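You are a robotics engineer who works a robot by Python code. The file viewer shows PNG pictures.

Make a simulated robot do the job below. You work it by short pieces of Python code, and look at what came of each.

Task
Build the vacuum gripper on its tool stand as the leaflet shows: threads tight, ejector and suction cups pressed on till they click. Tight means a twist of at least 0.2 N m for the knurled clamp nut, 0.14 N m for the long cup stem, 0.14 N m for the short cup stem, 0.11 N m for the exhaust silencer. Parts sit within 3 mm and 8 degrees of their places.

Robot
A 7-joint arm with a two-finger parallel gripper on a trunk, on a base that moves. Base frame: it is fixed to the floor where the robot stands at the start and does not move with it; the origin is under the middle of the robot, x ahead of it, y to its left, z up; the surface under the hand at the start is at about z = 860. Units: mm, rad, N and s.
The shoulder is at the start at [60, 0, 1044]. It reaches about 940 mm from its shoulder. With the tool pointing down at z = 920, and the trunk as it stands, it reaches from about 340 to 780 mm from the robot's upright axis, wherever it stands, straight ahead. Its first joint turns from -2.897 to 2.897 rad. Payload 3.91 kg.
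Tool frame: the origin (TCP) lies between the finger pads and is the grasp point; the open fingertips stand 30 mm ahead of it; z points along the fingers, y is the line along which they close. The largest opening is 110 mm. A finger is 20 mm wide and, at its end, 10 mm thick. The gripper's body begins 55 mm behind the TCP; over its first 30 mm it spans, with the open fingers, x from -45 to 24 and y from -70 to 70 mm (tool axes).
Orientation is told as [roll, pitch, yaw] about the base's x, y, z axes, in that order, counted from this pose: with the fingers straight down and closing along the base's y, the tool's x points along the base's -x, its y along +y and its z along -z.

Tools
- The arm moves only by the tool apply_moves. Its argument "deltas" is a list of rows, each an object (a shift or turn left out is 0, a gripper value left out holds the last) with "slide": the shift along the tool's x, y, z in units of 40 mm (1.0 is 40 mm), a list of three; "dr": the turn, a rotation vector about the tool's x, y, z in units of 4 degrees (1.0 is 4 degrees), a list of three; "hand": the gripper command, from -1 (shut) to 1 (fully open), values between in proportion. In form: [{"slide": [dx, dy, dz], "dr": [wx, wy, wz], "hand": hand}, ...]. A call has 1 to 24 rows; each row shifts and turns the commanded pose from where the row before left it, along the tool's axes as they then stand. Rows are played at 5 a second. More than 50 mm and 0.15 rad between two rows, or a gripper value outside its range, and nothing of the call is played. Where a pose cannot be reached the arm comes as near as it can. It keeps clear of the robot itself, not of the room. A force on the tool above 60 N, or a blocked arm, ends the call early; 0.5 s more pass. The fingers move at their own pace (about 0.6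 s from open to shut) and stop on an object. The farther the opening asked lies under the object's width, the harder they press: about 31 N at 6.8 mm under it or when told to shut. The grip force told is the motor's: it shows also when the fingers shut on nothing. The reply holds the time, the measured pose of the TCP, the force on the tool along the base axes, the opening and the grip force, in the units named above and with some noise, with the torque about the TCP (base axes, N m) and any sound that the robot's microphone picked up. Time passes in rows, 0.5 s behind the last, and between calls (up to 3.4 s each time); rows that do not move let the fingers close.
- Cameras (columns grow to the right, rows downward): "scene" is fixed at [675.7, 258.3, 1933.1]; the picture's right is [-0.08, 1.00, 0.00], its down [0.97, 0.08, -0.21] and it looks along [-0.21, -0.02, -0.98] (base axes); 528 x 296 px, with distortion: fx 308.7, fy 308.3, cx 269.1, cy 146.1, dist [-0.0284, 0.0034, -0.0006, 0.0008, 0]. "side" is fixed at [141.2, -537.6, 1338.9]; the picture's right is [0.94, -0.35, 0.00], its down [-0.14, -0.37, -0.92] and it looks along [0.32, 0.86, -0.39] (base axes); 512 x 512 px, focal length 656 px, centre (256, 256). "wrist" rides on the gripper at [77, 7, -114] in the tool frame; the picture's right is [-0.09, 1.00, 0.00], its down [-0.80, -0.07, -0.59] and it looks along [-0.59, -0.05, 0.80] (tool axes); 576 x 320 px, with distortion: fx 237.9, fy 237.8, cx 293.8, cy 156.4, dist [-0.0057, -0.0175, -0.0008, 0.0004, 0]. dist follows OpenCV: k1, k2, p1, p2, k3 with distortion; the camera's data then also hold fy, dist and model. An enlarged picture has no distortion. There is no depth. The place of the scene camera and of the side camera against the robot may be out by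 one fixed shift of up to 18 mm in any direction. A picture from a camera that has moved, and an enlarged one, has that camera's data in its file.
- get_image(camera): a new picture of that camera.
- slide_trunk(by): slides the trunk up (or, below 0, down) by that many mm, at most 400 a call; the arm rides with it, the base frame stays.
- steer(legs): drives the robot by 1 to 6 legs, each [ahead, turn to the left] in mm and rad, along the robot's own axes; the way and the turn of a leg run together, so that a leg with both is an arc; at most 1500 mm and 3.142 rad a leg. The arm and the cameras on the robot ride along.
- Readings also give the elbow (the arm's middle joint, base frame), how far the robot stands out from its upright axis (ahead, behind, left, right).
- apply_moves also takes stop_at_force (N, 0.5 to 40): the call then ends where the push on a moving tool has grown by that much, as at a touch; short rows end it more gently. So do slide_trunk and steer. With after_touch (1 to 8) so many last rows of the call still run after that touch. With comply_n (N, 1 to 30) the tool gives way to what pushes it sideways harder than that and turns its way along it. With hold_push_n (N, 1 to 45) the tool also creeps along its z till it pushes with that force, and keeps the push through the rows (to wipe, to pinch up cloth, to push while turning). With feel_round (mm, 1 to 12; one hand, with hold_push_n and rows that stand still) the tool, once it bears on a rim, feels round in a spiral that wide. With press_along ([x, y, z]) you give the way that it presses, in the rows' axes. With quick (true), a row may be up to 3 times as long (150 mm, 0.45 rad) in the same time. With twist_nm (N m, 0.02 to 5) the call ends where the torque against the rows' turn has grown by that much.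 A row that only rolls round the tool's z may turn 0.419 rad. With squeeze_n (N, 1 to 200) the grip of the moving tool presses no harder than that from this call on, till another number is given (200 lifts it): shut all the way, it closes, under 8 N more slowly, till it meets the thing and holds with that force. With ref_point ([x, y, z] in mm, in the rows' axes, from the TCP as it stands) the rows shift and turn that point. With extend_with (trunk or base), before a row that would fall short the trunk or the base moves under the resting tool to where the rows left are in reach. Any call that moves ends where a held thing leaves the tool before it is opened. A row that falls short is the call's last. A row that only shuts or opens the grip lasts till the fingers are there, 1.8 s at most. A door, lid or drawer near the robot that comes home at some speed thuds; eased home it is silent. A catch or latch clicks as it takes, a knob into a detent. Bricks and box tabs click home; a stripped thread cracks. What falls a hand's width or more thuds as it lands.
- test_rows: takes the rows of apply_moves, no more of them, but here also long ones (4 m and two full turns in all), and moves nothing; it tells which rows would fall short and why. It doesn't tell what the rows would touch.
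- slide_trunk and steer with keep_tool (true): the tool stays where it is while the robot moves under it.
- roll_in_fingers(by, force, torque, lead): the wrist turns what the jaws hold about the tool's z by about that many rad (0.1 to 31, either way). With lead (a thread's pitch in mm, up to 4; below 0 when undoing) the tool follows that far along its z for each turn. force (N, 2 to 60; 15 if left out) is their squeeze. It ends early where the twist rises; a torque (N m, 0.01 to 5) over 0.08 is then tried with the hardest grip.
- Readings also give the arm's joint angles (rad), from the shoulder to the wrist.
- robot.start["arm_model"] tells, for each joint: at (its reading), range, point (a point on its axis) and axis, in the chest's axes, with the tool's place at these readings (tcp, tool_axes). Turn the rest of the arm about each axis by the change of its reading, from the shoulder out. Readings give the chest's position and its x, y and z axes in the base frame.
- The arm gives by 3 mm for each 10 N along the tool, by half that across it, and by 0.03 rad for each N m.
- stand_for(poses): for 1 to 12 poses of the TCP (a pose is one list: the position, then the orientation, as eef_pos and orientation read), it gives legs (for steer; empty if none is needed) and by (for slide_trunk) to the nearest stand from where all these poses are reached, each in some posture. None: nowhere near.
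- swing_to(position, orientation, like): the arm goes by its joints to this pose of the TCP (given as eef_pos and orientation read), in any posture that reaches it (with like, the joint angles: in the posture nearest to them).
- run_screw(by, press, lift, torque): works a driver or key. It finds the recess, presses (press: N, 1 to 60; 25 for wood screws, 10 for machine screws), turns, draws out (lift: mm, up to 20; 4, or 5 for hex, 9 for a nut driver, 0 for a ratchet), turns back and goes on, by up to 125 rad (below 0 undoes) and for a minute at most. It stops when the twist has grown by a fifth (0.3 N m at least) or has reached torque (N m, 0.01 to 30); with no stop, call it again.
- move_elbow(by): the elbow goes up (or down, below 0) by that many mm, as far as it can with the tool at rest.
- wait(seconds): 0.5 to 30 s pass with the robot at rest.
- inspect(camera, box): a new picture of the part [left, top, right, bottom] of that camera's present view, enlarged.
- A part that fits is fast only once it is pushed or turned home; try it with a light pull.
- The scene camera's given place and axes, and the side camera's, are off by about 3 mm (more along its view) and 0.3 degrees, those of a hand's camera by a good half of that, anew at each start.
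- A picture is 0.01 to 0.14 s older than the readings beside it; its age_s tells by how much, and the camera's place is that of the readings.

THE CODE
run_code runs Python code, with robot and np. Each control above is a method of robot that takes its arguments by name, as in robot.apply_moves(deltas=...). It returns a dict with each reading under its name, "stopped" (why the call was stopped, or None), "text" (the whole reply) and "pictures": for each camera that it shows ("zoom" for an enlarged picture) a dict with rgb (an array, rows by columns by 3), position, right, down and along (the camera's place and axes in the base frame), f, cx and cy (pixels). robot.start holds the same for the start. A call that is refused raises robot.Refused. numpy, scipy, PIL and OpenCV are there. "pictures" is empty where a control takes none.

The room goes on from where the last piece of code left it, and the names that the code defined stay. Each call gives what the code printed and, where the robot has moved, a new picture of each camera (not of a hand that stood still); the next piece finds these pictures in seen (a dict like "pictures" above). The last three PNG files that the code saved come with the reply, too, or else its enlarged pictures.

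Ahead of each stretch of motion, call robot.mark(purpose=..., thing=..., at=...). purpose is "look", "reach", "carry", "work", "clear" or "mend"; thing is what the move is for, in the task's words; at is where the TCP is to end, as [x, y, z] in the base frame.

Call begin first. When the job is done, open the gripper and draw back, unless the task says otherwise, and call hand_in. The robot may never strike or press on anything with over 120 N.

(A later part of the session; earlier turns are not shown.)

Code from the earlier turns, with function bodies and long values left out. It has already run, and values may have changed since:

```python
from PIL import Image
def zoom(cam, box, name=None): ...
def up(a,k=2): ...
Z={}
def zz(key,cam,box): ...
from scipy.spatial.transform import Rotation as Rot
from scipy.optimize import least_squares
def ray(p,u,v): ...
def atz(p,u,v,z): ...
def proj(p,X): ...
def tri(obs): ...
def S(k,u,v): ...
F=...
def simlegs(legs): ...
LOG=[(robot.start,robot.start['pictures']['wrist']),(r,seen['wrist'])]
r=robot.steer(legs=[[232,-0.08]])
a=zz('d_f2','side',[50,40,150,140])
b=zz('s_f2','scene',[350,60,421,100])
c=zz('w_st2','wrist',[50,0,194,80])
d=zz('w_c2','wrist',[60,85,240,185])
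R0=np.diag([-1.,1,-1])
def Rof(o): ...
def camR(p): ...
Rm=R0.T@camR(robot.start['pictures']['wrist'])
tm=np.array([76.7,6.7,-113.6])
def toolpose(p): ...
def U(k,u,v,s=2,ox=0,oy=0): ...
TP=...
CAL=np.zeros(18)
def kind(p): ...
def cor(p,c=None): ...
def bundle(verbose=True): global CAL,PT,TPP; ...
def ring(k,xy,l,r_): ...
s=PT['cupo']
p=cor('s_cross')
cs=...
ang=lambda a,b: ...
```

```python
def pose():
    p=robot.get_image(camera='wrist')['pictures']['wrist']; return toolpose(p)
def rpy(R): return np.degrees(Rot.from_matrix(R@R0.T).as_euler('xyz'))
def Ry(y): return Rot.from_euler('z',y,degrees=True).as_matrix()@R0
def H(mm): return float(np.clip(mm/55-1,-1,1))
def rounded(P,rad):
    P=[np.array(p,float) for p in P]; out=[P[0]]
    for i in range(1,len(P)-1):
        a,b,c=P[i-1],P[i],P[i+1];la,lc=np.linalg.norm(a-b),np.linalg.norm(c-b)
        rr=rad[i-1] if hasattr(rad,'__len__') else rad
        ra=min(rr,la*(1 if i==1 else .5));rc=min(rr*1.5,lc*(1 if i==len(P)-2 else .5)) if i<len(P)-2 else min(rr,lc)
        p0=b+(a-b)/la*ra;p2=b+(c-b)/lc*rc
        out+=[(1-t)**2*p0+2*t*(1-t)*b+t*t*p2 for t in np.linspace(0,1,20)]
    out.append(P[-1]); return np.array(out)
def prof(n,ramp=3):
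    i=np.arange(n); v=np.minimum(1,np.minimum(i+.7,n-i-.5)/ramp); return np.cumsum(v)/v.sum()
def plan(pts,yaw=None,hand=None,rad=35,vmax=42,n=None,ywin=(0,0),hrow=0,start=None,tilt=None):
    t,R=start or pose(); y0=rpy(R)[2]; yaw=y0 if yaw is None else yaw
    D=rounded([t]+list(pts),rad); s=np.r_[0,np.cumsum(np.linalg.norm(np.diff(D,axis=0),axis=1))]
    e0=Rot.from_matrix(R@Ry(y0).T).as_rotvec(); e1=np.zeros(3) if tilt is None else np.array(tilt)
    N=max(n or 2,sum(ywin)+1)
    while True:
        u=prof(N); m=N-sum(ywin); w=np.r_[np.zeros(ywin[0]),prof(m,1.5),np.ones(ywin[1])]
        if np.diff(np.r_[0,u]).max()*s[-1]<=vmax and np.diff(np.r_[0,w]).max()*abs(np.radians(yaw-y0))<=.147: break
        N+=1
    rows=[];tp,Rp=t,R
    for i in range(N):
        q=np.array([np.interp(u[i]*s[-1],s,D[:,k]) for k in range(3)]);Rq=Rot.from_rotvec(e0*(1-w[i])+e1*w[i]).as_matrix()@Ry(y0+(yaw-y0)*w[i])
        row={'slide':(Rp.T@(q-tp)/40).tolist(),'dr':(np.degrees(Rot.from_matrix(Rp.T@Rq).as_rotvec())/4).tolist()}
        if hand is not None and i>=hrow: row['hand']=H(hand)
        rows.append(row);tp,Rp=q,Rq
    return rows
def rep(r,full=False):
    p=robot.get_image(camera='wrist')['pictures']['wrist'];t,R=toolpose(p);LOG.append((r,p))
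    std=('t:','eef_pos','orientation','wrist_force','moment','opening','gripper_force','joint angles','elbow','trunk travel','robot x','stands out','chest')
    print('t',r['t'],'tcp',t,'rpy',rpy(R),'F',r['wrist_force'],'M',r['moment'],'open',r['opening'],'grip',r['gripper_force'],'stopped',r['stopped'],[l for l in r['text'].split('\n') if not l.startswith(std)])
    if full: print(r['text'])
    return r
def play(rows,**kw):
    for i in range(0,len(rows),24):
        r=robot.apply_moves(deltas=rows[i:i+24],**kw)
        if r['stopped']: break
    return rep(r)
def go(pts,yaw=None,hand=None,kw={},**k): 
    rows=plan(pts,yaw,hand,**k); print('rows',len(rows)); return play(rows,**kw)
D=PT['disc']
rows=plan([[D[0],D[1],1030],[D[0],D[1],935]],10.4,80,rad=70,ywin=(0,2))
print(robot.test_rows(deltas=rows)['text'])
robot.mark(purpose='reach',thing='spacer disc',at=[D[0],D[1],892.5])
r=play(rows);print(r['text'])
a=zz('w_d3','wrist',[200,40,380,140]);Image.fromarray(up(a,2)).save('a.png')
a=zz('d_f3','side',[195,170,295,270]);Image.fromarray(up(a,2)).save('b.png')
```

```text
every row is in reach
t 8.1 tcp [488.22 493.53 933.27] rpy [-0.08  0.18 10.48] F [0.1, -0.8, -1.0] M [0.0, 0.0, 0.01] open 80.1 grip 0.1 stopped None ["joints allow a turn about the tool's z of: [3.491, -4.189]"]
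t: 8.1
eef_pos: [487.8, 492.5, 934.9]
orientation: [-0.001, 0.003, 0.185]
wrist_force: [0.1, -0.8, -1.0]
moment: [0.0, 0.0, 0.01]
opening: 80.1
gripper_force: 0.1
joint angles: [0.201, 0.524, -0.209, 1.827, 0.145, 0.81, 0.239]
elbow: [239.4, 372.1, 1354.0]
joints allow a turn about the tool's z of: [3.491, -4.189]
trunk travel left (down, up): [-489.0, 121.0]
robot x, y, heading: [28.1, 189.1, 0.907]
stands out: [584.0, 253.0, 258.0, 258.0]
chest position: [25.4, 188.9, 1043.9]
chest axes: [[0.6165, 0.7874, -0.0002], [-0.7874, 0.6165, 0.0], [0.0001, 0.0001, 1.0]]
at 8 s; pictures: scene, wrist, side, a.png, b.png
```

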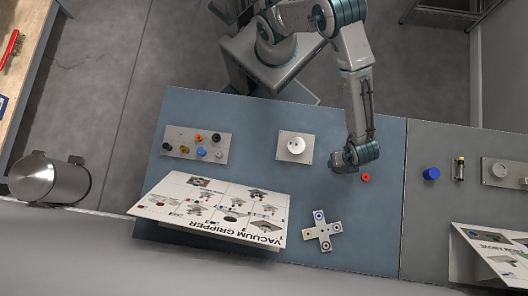

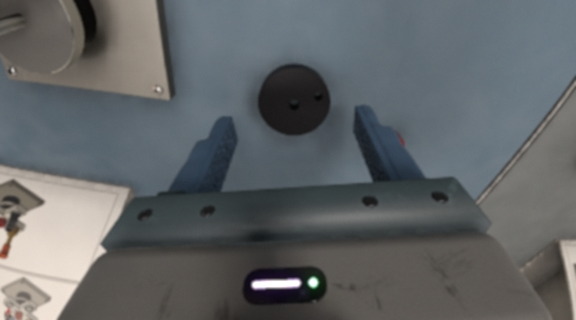

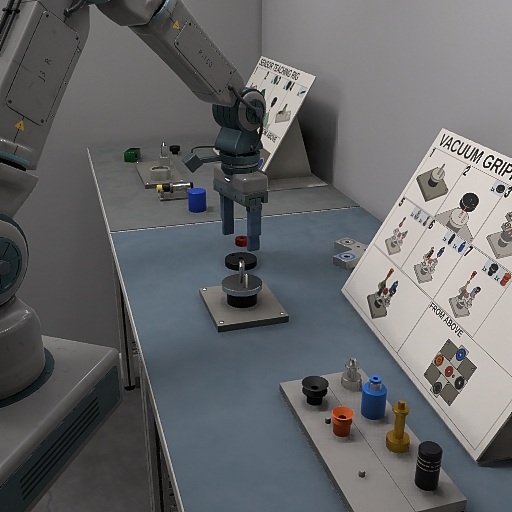

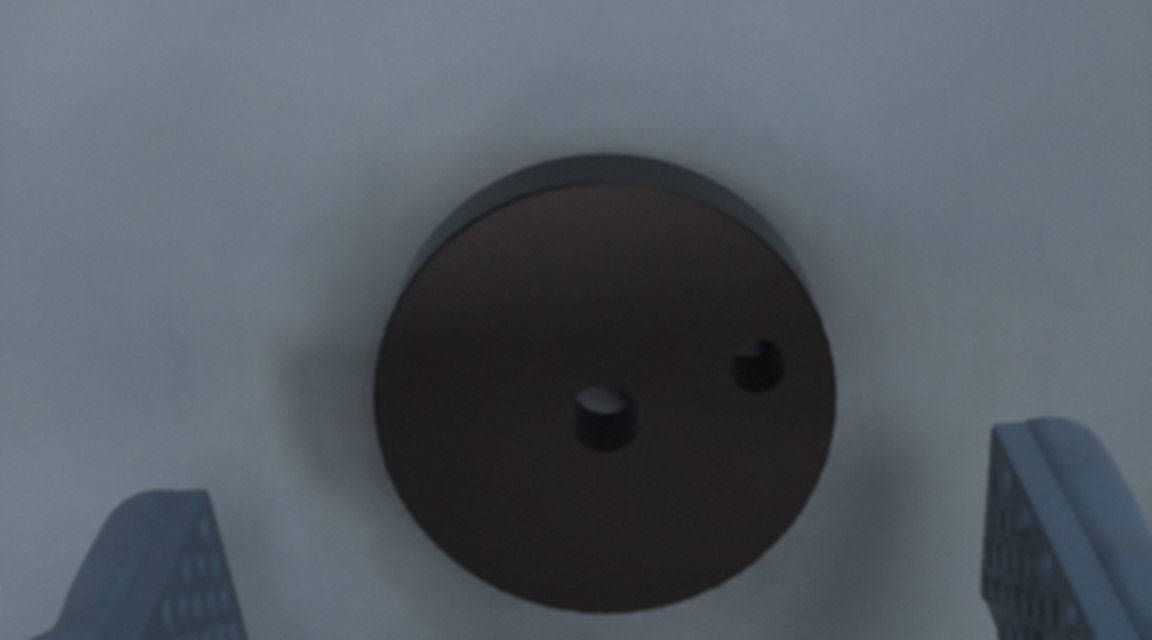

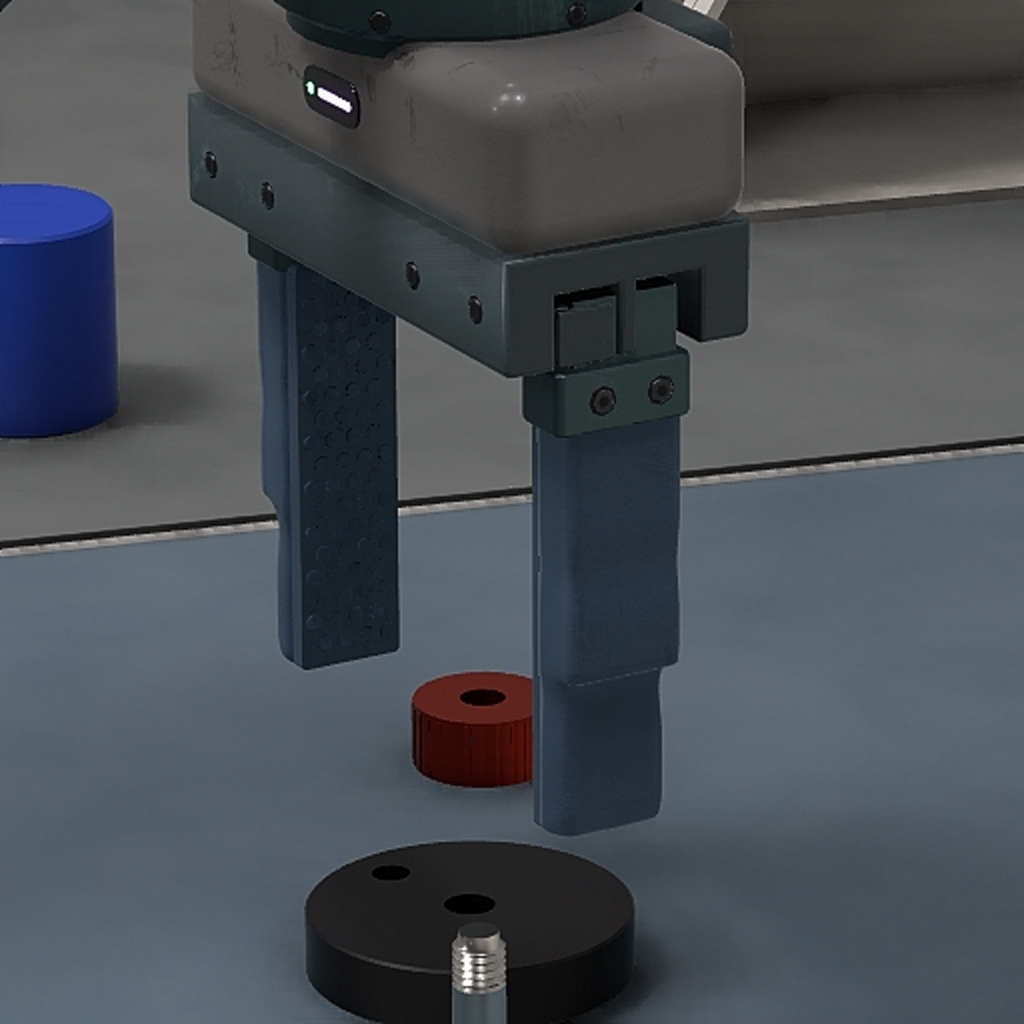

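```python
print(r['pictures'].keys())
for p in (r['pictures'].get('wrist'),Z['w_d3'],seen['wrist'],robot.get_image(camera='wrist')['pictures']['wrist']):
    if p: t,R=toolpose(p);print(t,rpy(R))
a=zz('w_st3','wrist',[0,10,180,110]);Image.fromarray(up(a,2)).save('a.png')
t,R=toolpose(Z['w_d3'])
for n in('disc','disch'): print(n,proj(cor('w_d3'),PT[n])*2+.5)
for n in('scr_fl','scr_fr','stud'): print(n,proj(cor('w_st3'),PT[n])*2+.5)
w=TPP[0]
for X in([w,40.05,30],[-w,40.05,30],[w,-40.05,30],[TPP[2],-TPP[3]+15.05,TPP[4]],[-TPP[2],-TPP[3]+15.05,TPP[4]]): print(X,proj(cor('d_f3'),t+R@X)*2+.5,proj(cor('w_d3'),t+R@X)*2+.5)
```

```text
dict_keys([])
[488.22 493.53 933.27] [-0.08  0.18 10.48]
[488.22 493.53 933.27] [-0.08  0.18 10.48]
[488.22 493.53 933.27] [-0.08  0.18 10.48]
disc [595.19 415.03]
disch [749.78 361.19]
scr_fl [1012.33  527.1 ]
scr_fr [130.25 398.45]
stud [-353.31  129.3 ]
[np.float64(9.493991767837707), 40.05, 30] [309.69 674.31] [988.89 425.64]
[np.float64(-9.493991767837707), 40.05, 30] [403.19 654.38] [977.87 586.97]
[np.float64(9.493991767837707), -40.05, 30] [535.29 824.06] [213.88 488.63]
[np.float64(5.49460202071929), np.float64(-57.14518991650523), np.float64(-48.64214940713729)] [606.58 406.44] [-281.15 1122.09]
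[np.float64(-5.49460202071929), np.float64(-57.14518991650523), np.float64(-48.64214940713729)] [664.72 395.02] [-212.19 1226.3 ]
at 8 s; pictures: a.png
```

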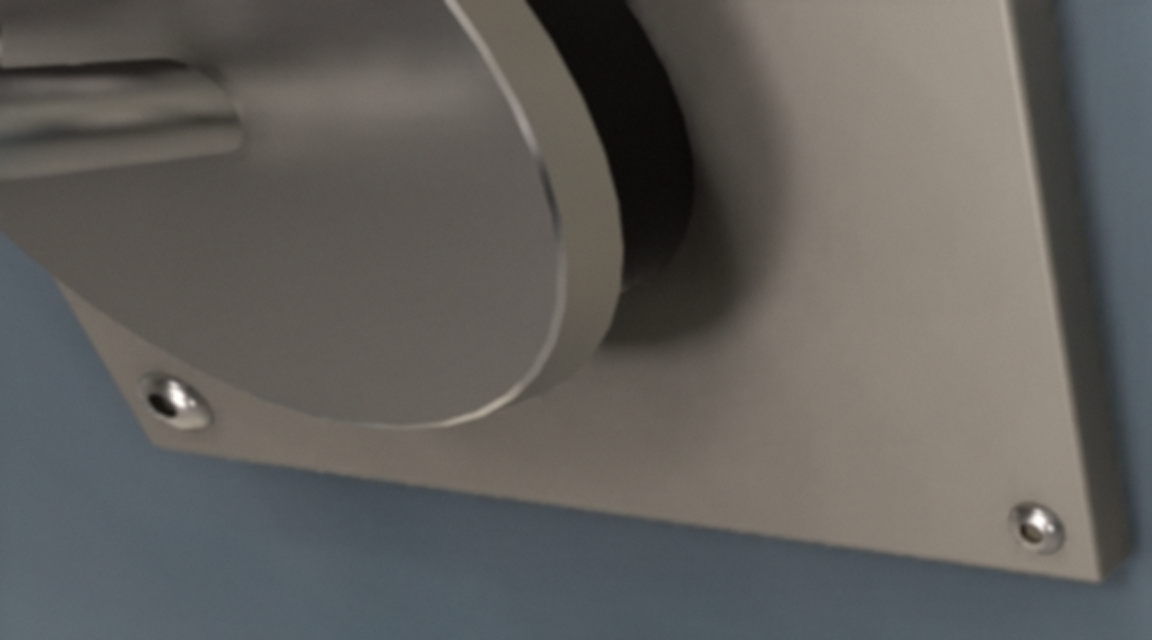

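```python
F['disc'].append(U('w_d3',604,417));F['disch'].append(U('w_d3',758,365))
F['scr_fl'].append(U('w_st3',1031,533));F['scr_fr'].append(U('w_st3',162,404));F['pl_fr'].append(U('w_st3',158,448))
F['pl_fl']=[U('w_st3',1100,582),U('w_st2',730,567),('w_stand',297,257),('d_stand',367,190)]
TP['x+y+']+=[(U('d_f3',305,669),'w_d3'),(U('w_d3',992,425),'w_d3')]
TP['x-y+']+=[(U('d_f3',400,650),'w_d3'),(U('w_d3',980,590),'w_d3')]
TP['x+y-']+=[(U('d_f3',534,822),'w_d3'),(U('w_d3',207,489),'w_d3')]
TP['A']+=[(U('d_f3',603,401),'w_d3')];TP['B']+=[(U('d_f3',661,390),'w_d3')]
OPEN={'w_d3':80.1}
def pid(k): return tuple(np.round(Z[k]['position'],1))
def bundle(verbose=True):
    global CAL,PT,TPP,POSE
    names=list(F); pids=[]
    for k in [o[0] for n in F for o in F[n]]+[o[1] for n in TP for o in TP[n]]:
        if k[0]=='w' and pid(k) not in pids: pids.append(pid(k))
    n0=24; n1=n0+3*len(names)
    x0=np.r_[CAL,9.7,30,5.5,17,-48.6,0,np.concatenate([tri([(cor(k),u,v) for k,u,v in F[n]])[0] for n in names]),np.zeros(6*len(pids))]
    def tpose(x,k):
        j=n1+6*pids.index(pid(k));p=Z[k]
        if '_T' not in p: p['_T']=toolpose(p)
        t,R=p['_T'];return t+x[j:j+3],Rot.from_rotvec(x[j+3:j+6]).as_matrix()@R
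    def res(x,lab=False):
        c=x[:18];w,tz,ax,ay,az,dy=x[18:24];out=[];labs=[];cc={};tt={}
        def TT(k):
            if k not in tt: tt[k]=tpose(x,k)
            return tt[k]
        def C(k):
            if k not in cc: cc[k]=wcam(Z[k],*TT(k),c) if k[0]=='w' else cor(k,c)
            return cc[k]
        def add(k,u,v,X,n):
            p=C(k);dist=(X-p['position'])@p['along']; sig=np.hypot(0.6,0.12*p['f']/dist)
            e=(proj(p,X)-[u,v]);out.extend(e/sig);labs.append((n,k,e*dist/p['f'],e/sig))
        for i,n in enumerate(names):
            for k,u,v in F[n]: add(k,u,v,x[n0+3*i:n0+3+3*i],n)
        for n in TP:
            for (k,u,v),wk in TP[n]:
                h=OPEN.get(wk,110.2)/2+dy
                X={'x+y+':[w,h,tz],'x-y+':[-w,h,tz],'x+y-':[w,-h,tz],'x-y-':[-w,-h,tz],'A':[ax,-h-ay,az],'B':[-ax,-h-ay,az],'C':[ax,h+ay,az],'D':[-ax,h+ay,az]}[n]
                t,R=TT(wk); add(k,u,v,t+R@np.array(X),n)
        out.extend((c[0:3]-c[6:9])/4);out.extend((c[0:3]+c[6:9])/2/10);out.extend(c[3:6]/.005);out.extend(c[9:12]/.005);out.extend(c[12:15]/1.5);out.extend(c[15:18]/.003)
        out.extend([(w-9.8)/.4,(tz-30)/.2,dy/.3]); out.extend((x[n1:].reshape(-1,6)/[.6,.6,.6,.0015,.0015,.0015]).ravel())
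        return labs if lab else np.array(out)
    s=least_squares(res,x0,loss='soft_l1',x_scale='jac',max_nfev=25)
    CAL=s.x[:18];PT={n:s.x[n0+3*i:n0+3+3*i] for i,n in enumerate(names)};TPP=s.x[18:24]
    POSE={k:tpose(s.x,k) for k in Z if k[0]=='w' and pid(k) in pids}
    print('cost',s.cost,len(s.fun)-len(s.x),'tool',TPP)
    for i in(0,6,12): print(CAL[i:i+3],np.degrees(CAL[i+3:i+6]))
    for q,e in zip(pids,s.x[n1:].reshape(-1,6)): print(' pose',np.array(q),e[:3],np.degrees(e[3:]))
    if verbose:
        for n in names: print(n,PT[n])
    for n,k,e,es in res(s.x,True):
        if np.abs(es).max()>2: print('  big',n,k,e)
def wcam(p,t=np.zeros(3),R=np.eye(3),c=None):
    if isinstance(p,str): p=Z[p]
    c=CAL if c is None else c
    R2=R@Rm@Rot.from_rotvec(c[15:18]).as_matrix()
    return dict(position=t+R@(tm+c[12:15]),right=R2[:,0],down=R2[:,1],along=R2[:,2],f=p['f'],cx=p['cx'],cy=p['cy'])
bundle()
t,R=POSE['w_d3'];print(t,rpy(R))
```

```text
cost 49.474902576813825 170 tool [  9.66  30.01   5.52  15.67 -48.68   0.81]
[-1.85  3.93  3.36] [ 0.07 -0.11 -0.03]
[-0.66  6.49  4.16] [-0.2   0.    0.08]
[ 2.25  0.14 -0.34] [-0.07 -0.06 -0.01]
 pose [ 356.3   32.8 1276.7] [ 0.33  0.08 -0.31] [-0.02 -0.02 -0.02]
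 pose [  60.8  317.1 1276.9] [-0.71 -0.32 -0.21] [ 0.01 -0.04 -0.01]
 pose [ 219.5  489.8 1277. ] [ 0.41  0.6  -0.07] [0.04 0.08 0.05]
 pose [ 411.9  486.4 1047.1] [-0.17 -0.26  1.16] [-0.04  0.01 -0.05]
stud [435.53 333.84 940.66]
pin [434.67 313.87 927.15]
scr_nr [385.23 279.98 873.43]
scr_nl [392.17 393.56 873.58]
scr_fr [478.78 274.17 873.75]
disc [488.6  493.39 871.85]
disch [479.97 511.44 871.77]
nut [521.85 582.65 872.86]
c_blue [667.   426.84 875.62]
c_grey [699.95 487.98 875.54]
c_pin [708.23 460.1  875.42]
c_mid [713.91 441.   875.33]
c_blk [760.92 454.87 875.19]
c_yel [727.73 393.98 875.64]
short [487.24  70.25 911.23]
ej [483.89  10.59 921.5 ]
long [480.08 -49.27 930.92]
sil [ 476.94 -108.57  918.31]
peg [428.18  14.28 879.12]
cupk [430.62  55.96 897.92]
cupo [434.93  -6.32 898.24]
tr_fl [517.37  99.18 872.85]
scr_fl [486.11 387.84 873.46]
pl_nr [377.54 273.36 871.15]
pl_nl [385.17 401.63 871.41]
pl_fr [486.19 266.4  871.27]
pl_fl [494.   395.22 871.2 ]
  big pin d_stand [-0.2  -0.67]
  big scr_nl w_stand [ 0.71 -0.05]
  big long w_tray [0.04 0.9 ]
  big sil w_tray [-0.23  1.21]
  big scr_fl s_stand [0.22 0.62]
[488.05 493.27 934.42] [-0.12  0.2  10.42]
at 8 s; pictures: none, as the robot has not moved
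```

```python
CMD=POSE['w_d3']
def adv(rows,st):
    t,R=st
    for q in rows:
        t=t+R@np.array(q.get('slide',[0,0,0]))*40; R=R@Rot.from_rotvec(np.radians(np.array(q.get('dr',[0,0,0]),float)*4)).as_matrix()
    return t,R
def meas(r):
    t,R=pose(); R2=Rof(r['orientation']); return (t+np.array(r['eef_pos']))/2, Rot.from_matrix([R,R2]).mean().as_matrix()
def rep(r,full=False):
    t,R=meas(r)
    std=('t:','eef_pos','orientation','wrist_force','moment','opening','gripper_force','joint angles','elbow','trunk travel','robot x','stands out','chest')
    print('t',r['t'],'cmd',CMD[0],rpy(CMD[1]),'| meas',t,rpy(R),'eef',r['eef_pos'],'F',r['wrist_force'],'M',r['moment'],'open',r['opening'],'grip',r['gripper_force'],'stopped',r['stopped'],[l for l in r['text'].split('\n') if not l.startswith(std)])
    if full: print(r['text'])
    return r
def play(rows,**kw):
    global CMD
    for i in range(0,len(rows),24):
        r=robot.apply_moves(deltas=rows[i:i+24],**kw); CMD=adv(rows[i:i+24],CMD)
        if r['stopped']: break
    if r['stopped'] or 'hold_push_n' in kw or 'comply_n' in kw: CMD=meas(r)
    return rep(r)
def go(pts,yaw=None,hand=None,kw={},extra=[],**k):
    rows=plan(pts,yaw,hand,start=CMD,**k)+extra; print('rows',len(rows)); return play(rows,**kw)
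D=PT['disc']
r=go([[D[0],D[1],892.5]],10.4,80,vmax=18,extra=[{'hand':-1},{}])
a=zz('w_d4','wrist',[200,85,380,185]);Image.fromarray(up(a,2)).save('a.png')
a=zz('d_f4','side',[195,195,295,295]);Image.fromarray(up(a,2)).save('b.png')
```

```text
rows 6
t 10.3 cmd [488.6  493.39 892.5 ] [ 0.   0.  10.4] | meas [488.7  493.63 891.92] [ 0.23 -0.28 10.55] eef [487.6, 494.7, 890.7] F [0.1, -0.6, 1.1] M [0.02, -0.01, -0.03] open 57.1 grip 30.7 stopped None ['mean force: [-0.37, -0.23, -0.08]', "joints allow a turn about the tool's z of: [3.491, -4.189]"]
at 10 s; pictures: scene, wrist, side, a.png, b.png
```

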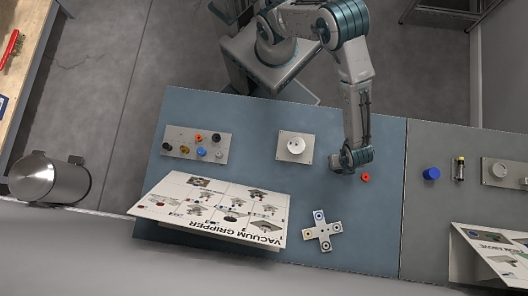

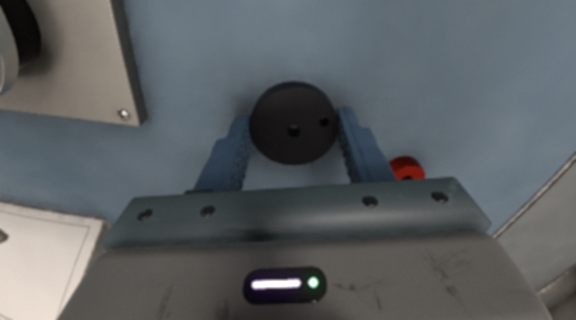

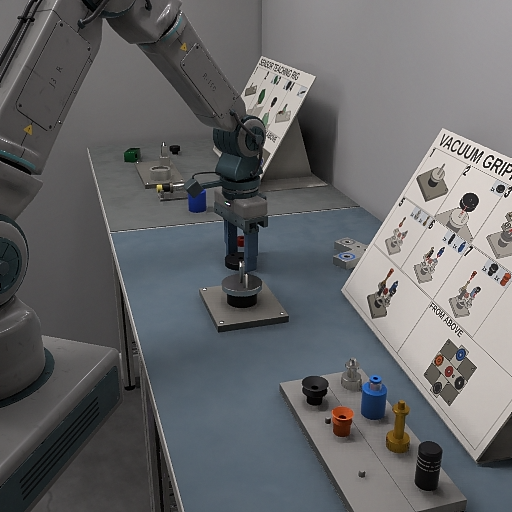

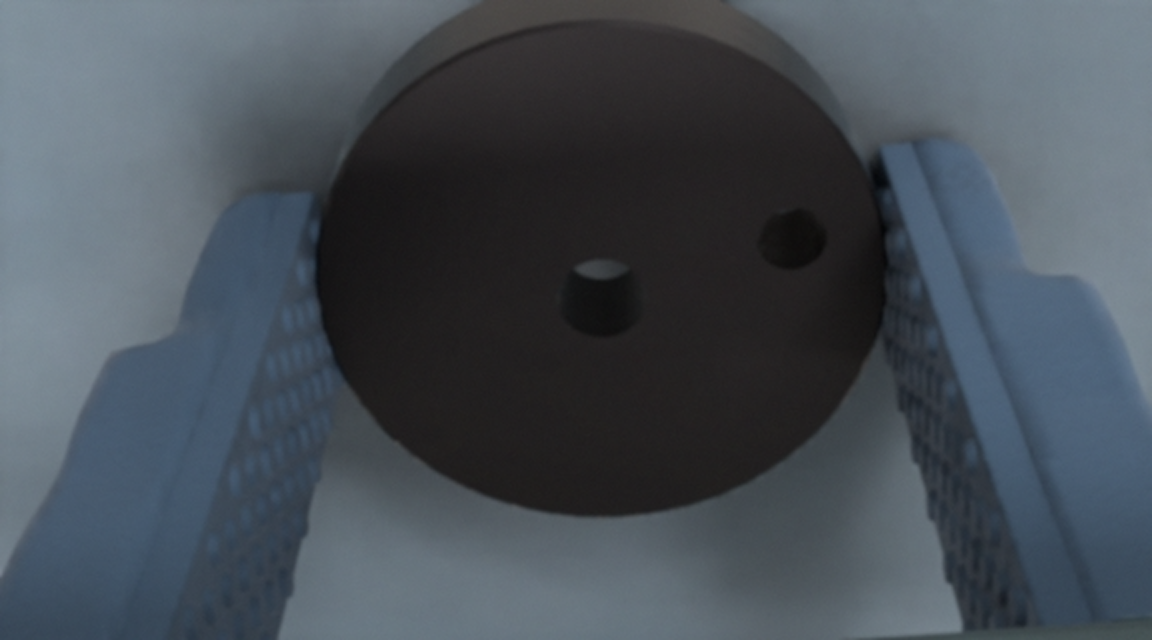

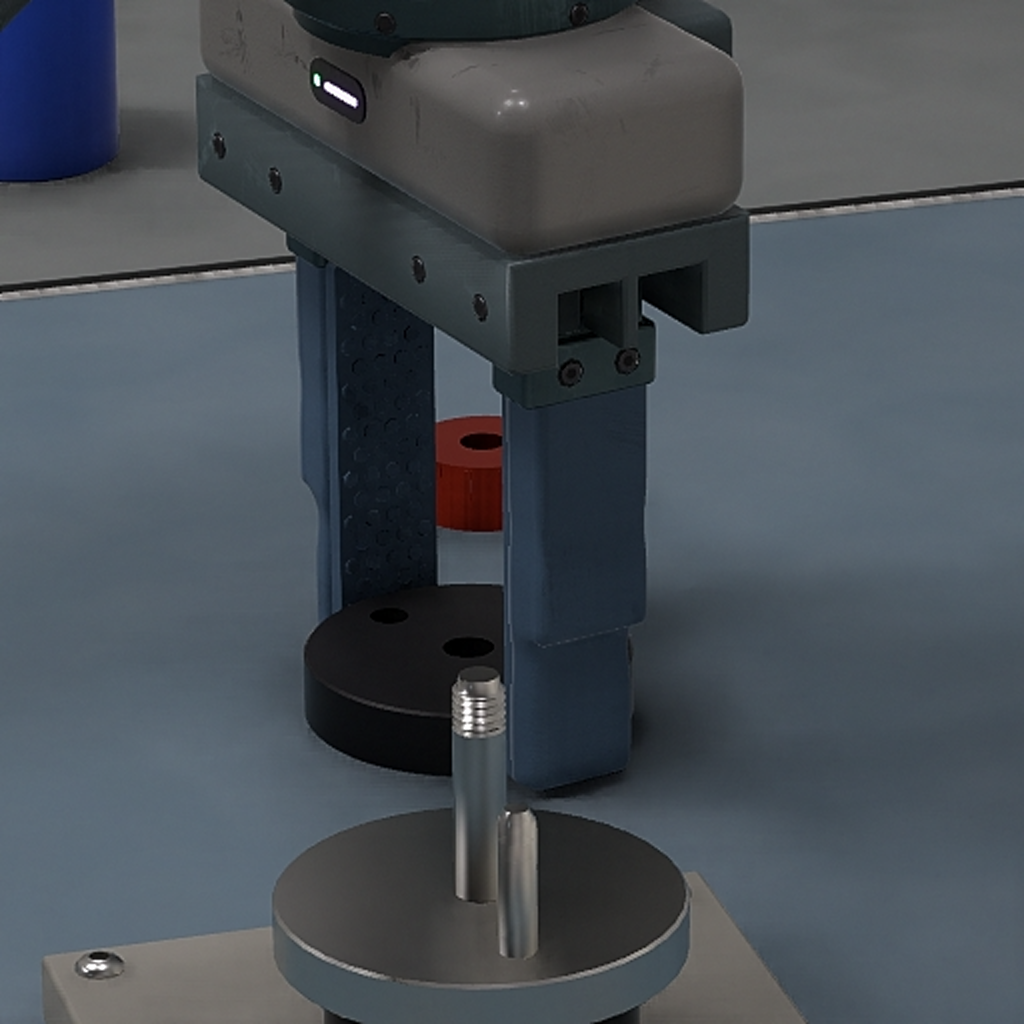

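```python
def intool(k,u,v,z,s=2):
    _,u,v=U(k,u,v,s); return atz(wcam(k),u,v,z)
def fitcirc(P):
    P=np.array(P)[:,:2];A=np.c_[2*P,np.ones(len(P))];s=np.linalg.lstsq(A,(P**2).sum(1),rcond=None)[0];return s[:2],2*np.sqrt(s[2]+s[:2]@s[:2])
z=892.5-871.85
c=intool('w_d4',601,297,z);h=intool('w_d4',792,238,z)
print(c,h,fitcirc([intool('w_d4',u,v,z) for u,v in[(320,265),(885,265),(603,517),(603,20)]]))
aa=np.degrees(np.arctan2(*(R0@(h-c))[1::-1])); print('hole dir at yaw0',aa, 'yaw needed',-93.2-aa+360)
ST=PT['stud'];yawD=-93.2-aa+360
robot.mark(purpose='carry',thing='spacer disc',at=[ST[0],ST[1],936.5])
off=Ry(yawD)@np.r_[c[:2],0]
rows=plan([[D[0],D[1],1005],[ST[0]-off[0],ST[1]-off[1],1005],[ST[0]-off[0],ST[1]-off[1],981]],yawD,start=CMD,rad=[80,22],ywin=(2,0))
print(len(rows),robot.test_rows(deltas=rows[:24])['text'])
r=play(rows)
a=zz('w_d5','wrist',[150,20,438,180]);Image.fromarray(up(a,2)).save('a.png')
a=zz('d_f5','side',[195,200,295,300]);Image.fromarray(up(a,2)).save('b.png')
```

```text
[-0.1  -0.1  20.65] [ 5.   19.45 20.65] (array([-0.02,  0.06]), np.float64(57.69077802418009))
hole dir at yaw0 104.59770678845416 yaw needed 162.20229321154585
22 every row is in reach
t 15.0 cmd [435.59 333.71 981.  ] [  0.    0.  162.2] | meas [436.59 333.63 980.16] [ -0.3   -0.15 161.97] eef [436.5, 333.4, 979.6] F [-0.7, -0.3, -0.8] M [-0.02, -0.03, -0.01] open 57.1 grip 31.2 stopped None ["joints allow a turn about the tool's z of: [6.283, -0.524]"]
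at 15 s; pictures: scene, wrist, side, a.png, b.png
```

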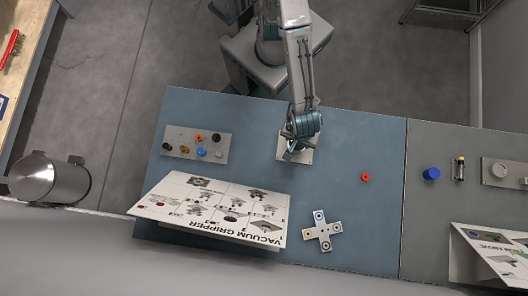

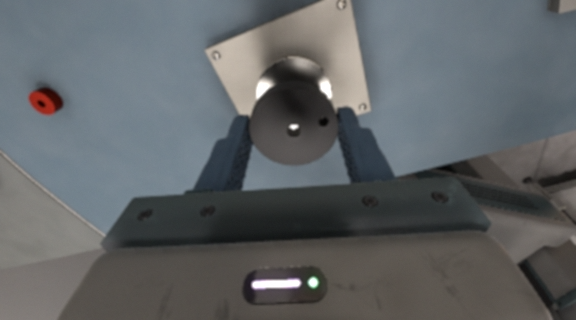

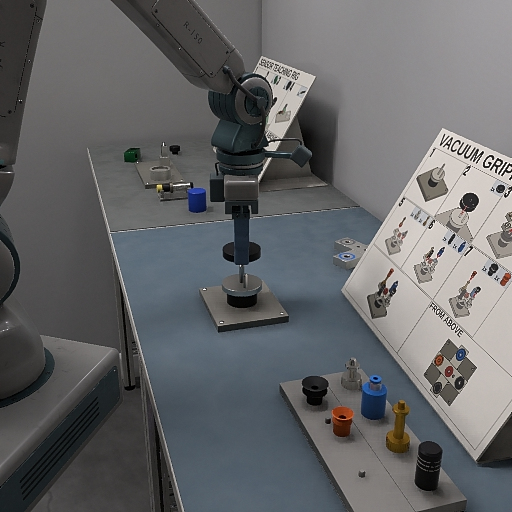

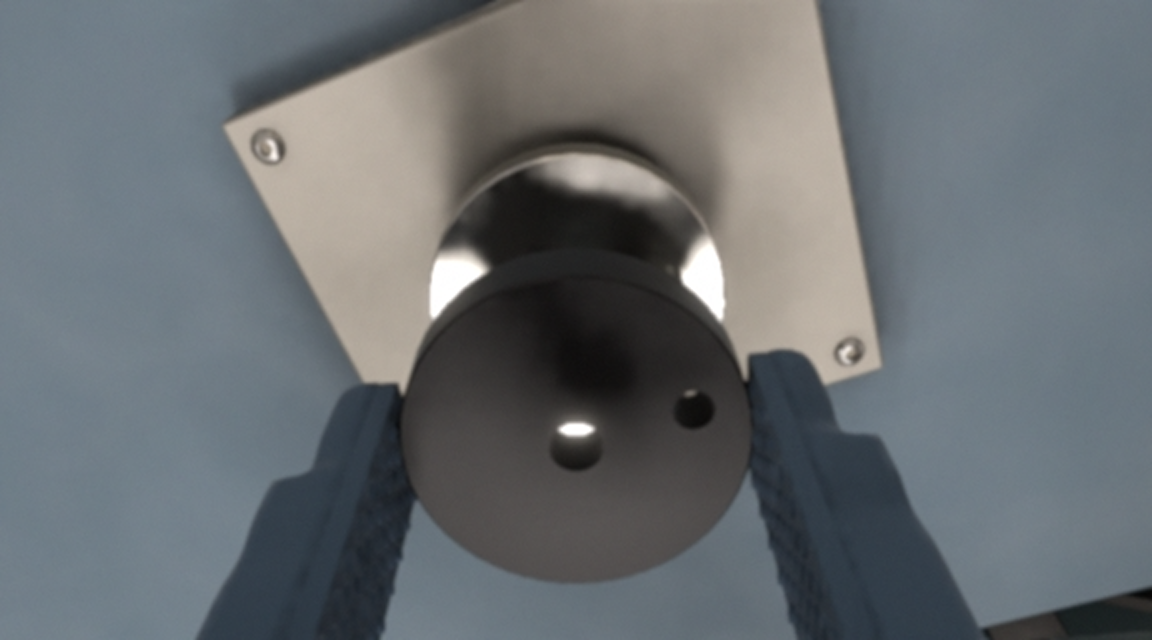

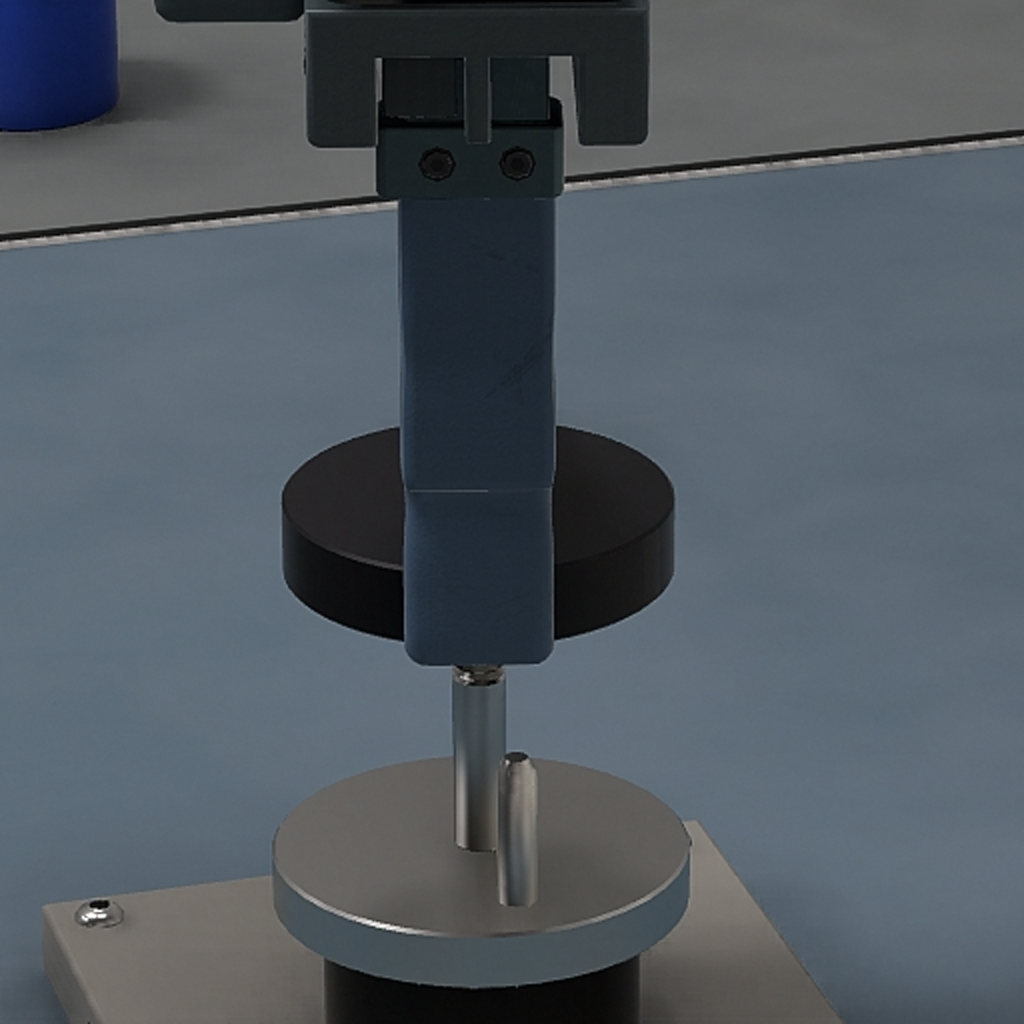

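```python
def ring2(k,xy,l,r_,s=2): return ring(k,xy,U(k,*l,s)[1:],U(k,*r_,s)[1:])
print('disc',ring2('d_f5',ST,(282,508),(675,498)),'stud',ring2('d_f5',ST,(453,700),(506,700)),'flange',ring2('d_f5',ST,(273,846),(691,843)))
F['scr_fl'].append(U('w_d5',266,148));F['pl_fl'].append(U('w_d5',222,125));F['scr_nr'].append(U('w_d5',851,354));F['pl_nr'].append(U('w_d5',882,366))
TP['C']=[(U('d_f5',517,163),'w_d5')];TP['D']=[(U('d_f5',436,164),'w_d5')];OPEN['w_d5']=57.1
TP['x+y+'].append((U('w_d5',748,355),'w_d5'));TP['x+y-'].append((U('w_d5',398,383),'w_d5'))
a=zz('w_n5','wrist',[0,70,108,130]);Image.fromarray(up(a,2)).save('a.png')
bundle(False);print(PT['stud'],PT['pin'],np.mean([PT[k] for k in('scr_fl','scr_fr','scr_nl','scr_nr')],0))
t,R=POSE['w_d5'];print(t,rpy(R))
c=intool('w_d5',576.5,446,z);h=intool('w_d5',694,409.5,z);print(c,h,t+R@c,t+R@h)
```

```text
disc dia 57.9 z 960.2 off -0.3 stud dia 7.9 z 928.3 off -0.1 flange dia 63.0 z 904.4 off -0.3
cost 53.8538479926059 186 tool [  9.64  30.01   5.53  15.64 -48.69   0.82]
[-2.17  3.8   3.76] [ 0.03 -0.11 -0.05]
[-0.48  6.07  3.91] [-0.18  0.    0.04]
[ 2.38  0.16 -0.28] [-0.12 -0.07 -0.01]
 pose [ 356.3   32.8 1276.7] [ 0.59 -0.05 -0.34] [-0.01 -0.01  0.01]
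 pose [  60.8  317.1 1276.9] [-0.62 -0.49 -0.4 ] [ 0.   -0.06  0.  ]
 pose [ 219.5  489.8 1277. ] [ 0.48  0.49 -0.13] [0.02 0.07 0.07]
 pose [ 507.6  303.1 1094.1] [-0.91  0.27  0.23] [-0.01  0.04 -0.12]
 pose [ 411.9  486.4 1047.1] [ 0.14 -0.22  1.16] [-0.04 -0.   -0.04]
  big pin d_stand [-0.2  -0.66]
  big scr_nl w_stand [ 0.71 -0.05]
  big long w_tray [0.04 0.92]
  big sil w_tray [-0.23  1.22]
  big scr_fl s_stand [0.29 0.6 ]
[435.86 333.81 940.61] [435.02 313.85 927.08] [435.96 333.89 873.48]
[435.77 334.12 980.94] [ -0.24  -0.17 161.8 ]
[ 0.11  0.01 20.65] [ 5.21 19.43 20.65] [435.84 334.18 960.29] [434.61 314.14 960.19]
at 15 s; pictures: a.png
```

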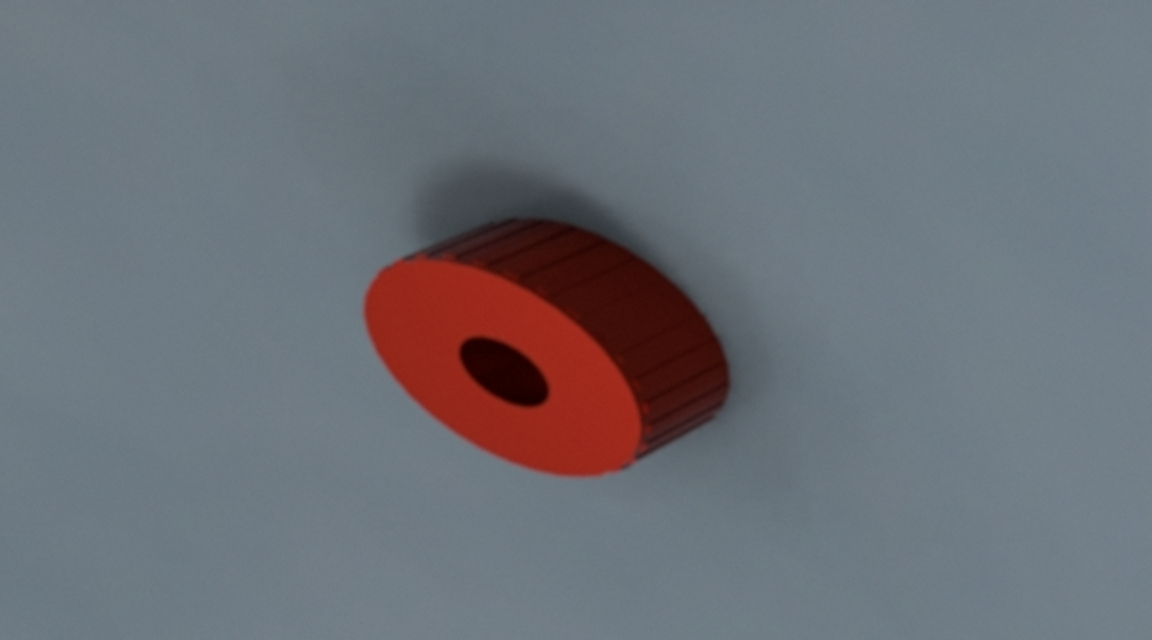

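```python
F['nut'].append(U('w_n5',504,371))
ST=PT['stud']
r=go([[CMD[0][0]+.1,CMD[0][1]-.2,974],[CMD[0][0]+.1,CMD[0][1]-.2,936.3]],162.4,vmax=5,rad=2,kw=dict(stop_at_force=8),extra=[{},{}])
a=zz('d_f6','side',[195,230,295,330]);Image.fromarray(up(a,2)).save('b.png')
```

```text
rows 14
t 16.8 cmd [435.55 334.   964.4 ] [ -0.24  -0.24 162.41] | meas [435.55 334.   964.4 ] [ -0.24  -0.24 162.41] eef [435.4, 333.9, 964.3] F [0.4, 0.4, 0.0] M [-0.02, 0.0, 0.0] open 57.1 grip 31.2 stopped stopped in row 7: the force on the tool changed by as much as was asked; the commanded pose now lies on the row's line, as far along as the tool got ["joints allow a turn about the tool's z of: [6.283, -0.524]", "stopped in row 7: the force on the tool changed by as much as was asked; the commanded pose now lies on the row's line, as far along as the tool got"]
at 17 s; pictures: scene, wrist, side, b.png
```

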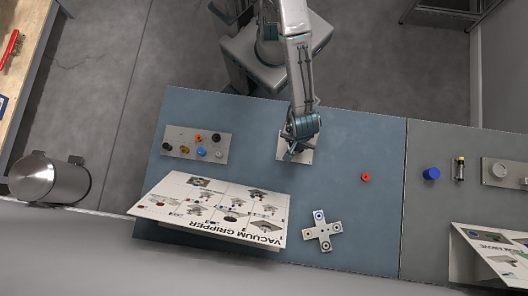

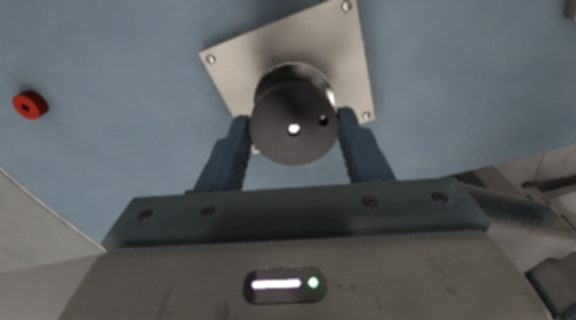

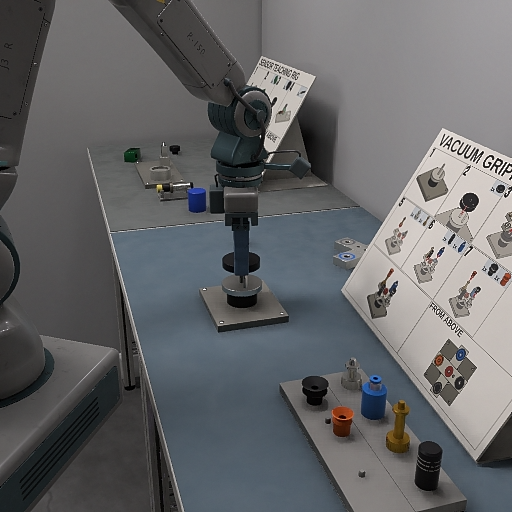

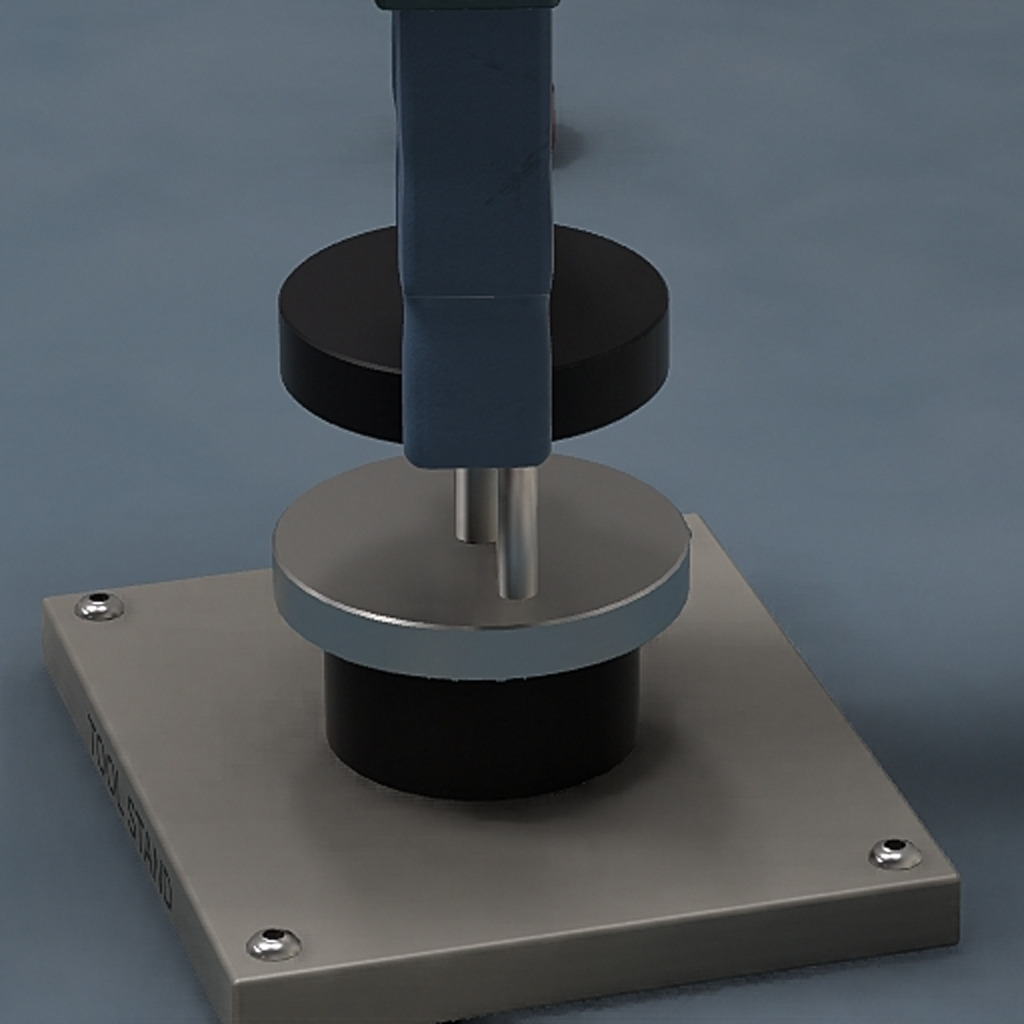

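```python
RT=np.array([0.947,-0.321,0]);AW=np.array([0.321,0.947,0])
q=CMD[0]+0.7*RT
CMD=(CMD[0],Ry(162.4))
r=go([[q[0],q[1],962.5],[q[0],q[1],936.3]],162.4,vmax=4,rad=1,kw=dict(stop_at_force=10),extra=[{},{}])
a=zz('d_f6','side',[195,230,295,330]);Image.fromarray(up(a,2)).save('b.png')
a=zz('w_d6','wrist',[200,75,380,175]);Image.fromarray(up(a,2)).save('a.png')
```

```text
rows 12
t 19.4 cmd [436.22 333.78 936.3 ] [  0.    0.  162.4] | meas [435.59 332.93 937.67] [ -0.33  -0.21 162.29] eef [435.0, 333.2, 938.1] F [-0.7, 2.1, -0.4] M [0.02, 0.03, -0.02] open 57.1 grip 31.0 stopped None ['mean force: [-0.76, 2.84, 0.79]', "joints allow a turn about the tool's z of: [6.283, -1.571]"]
at 19 s; pictures: scene, wrist, side, b.png, a.png
```

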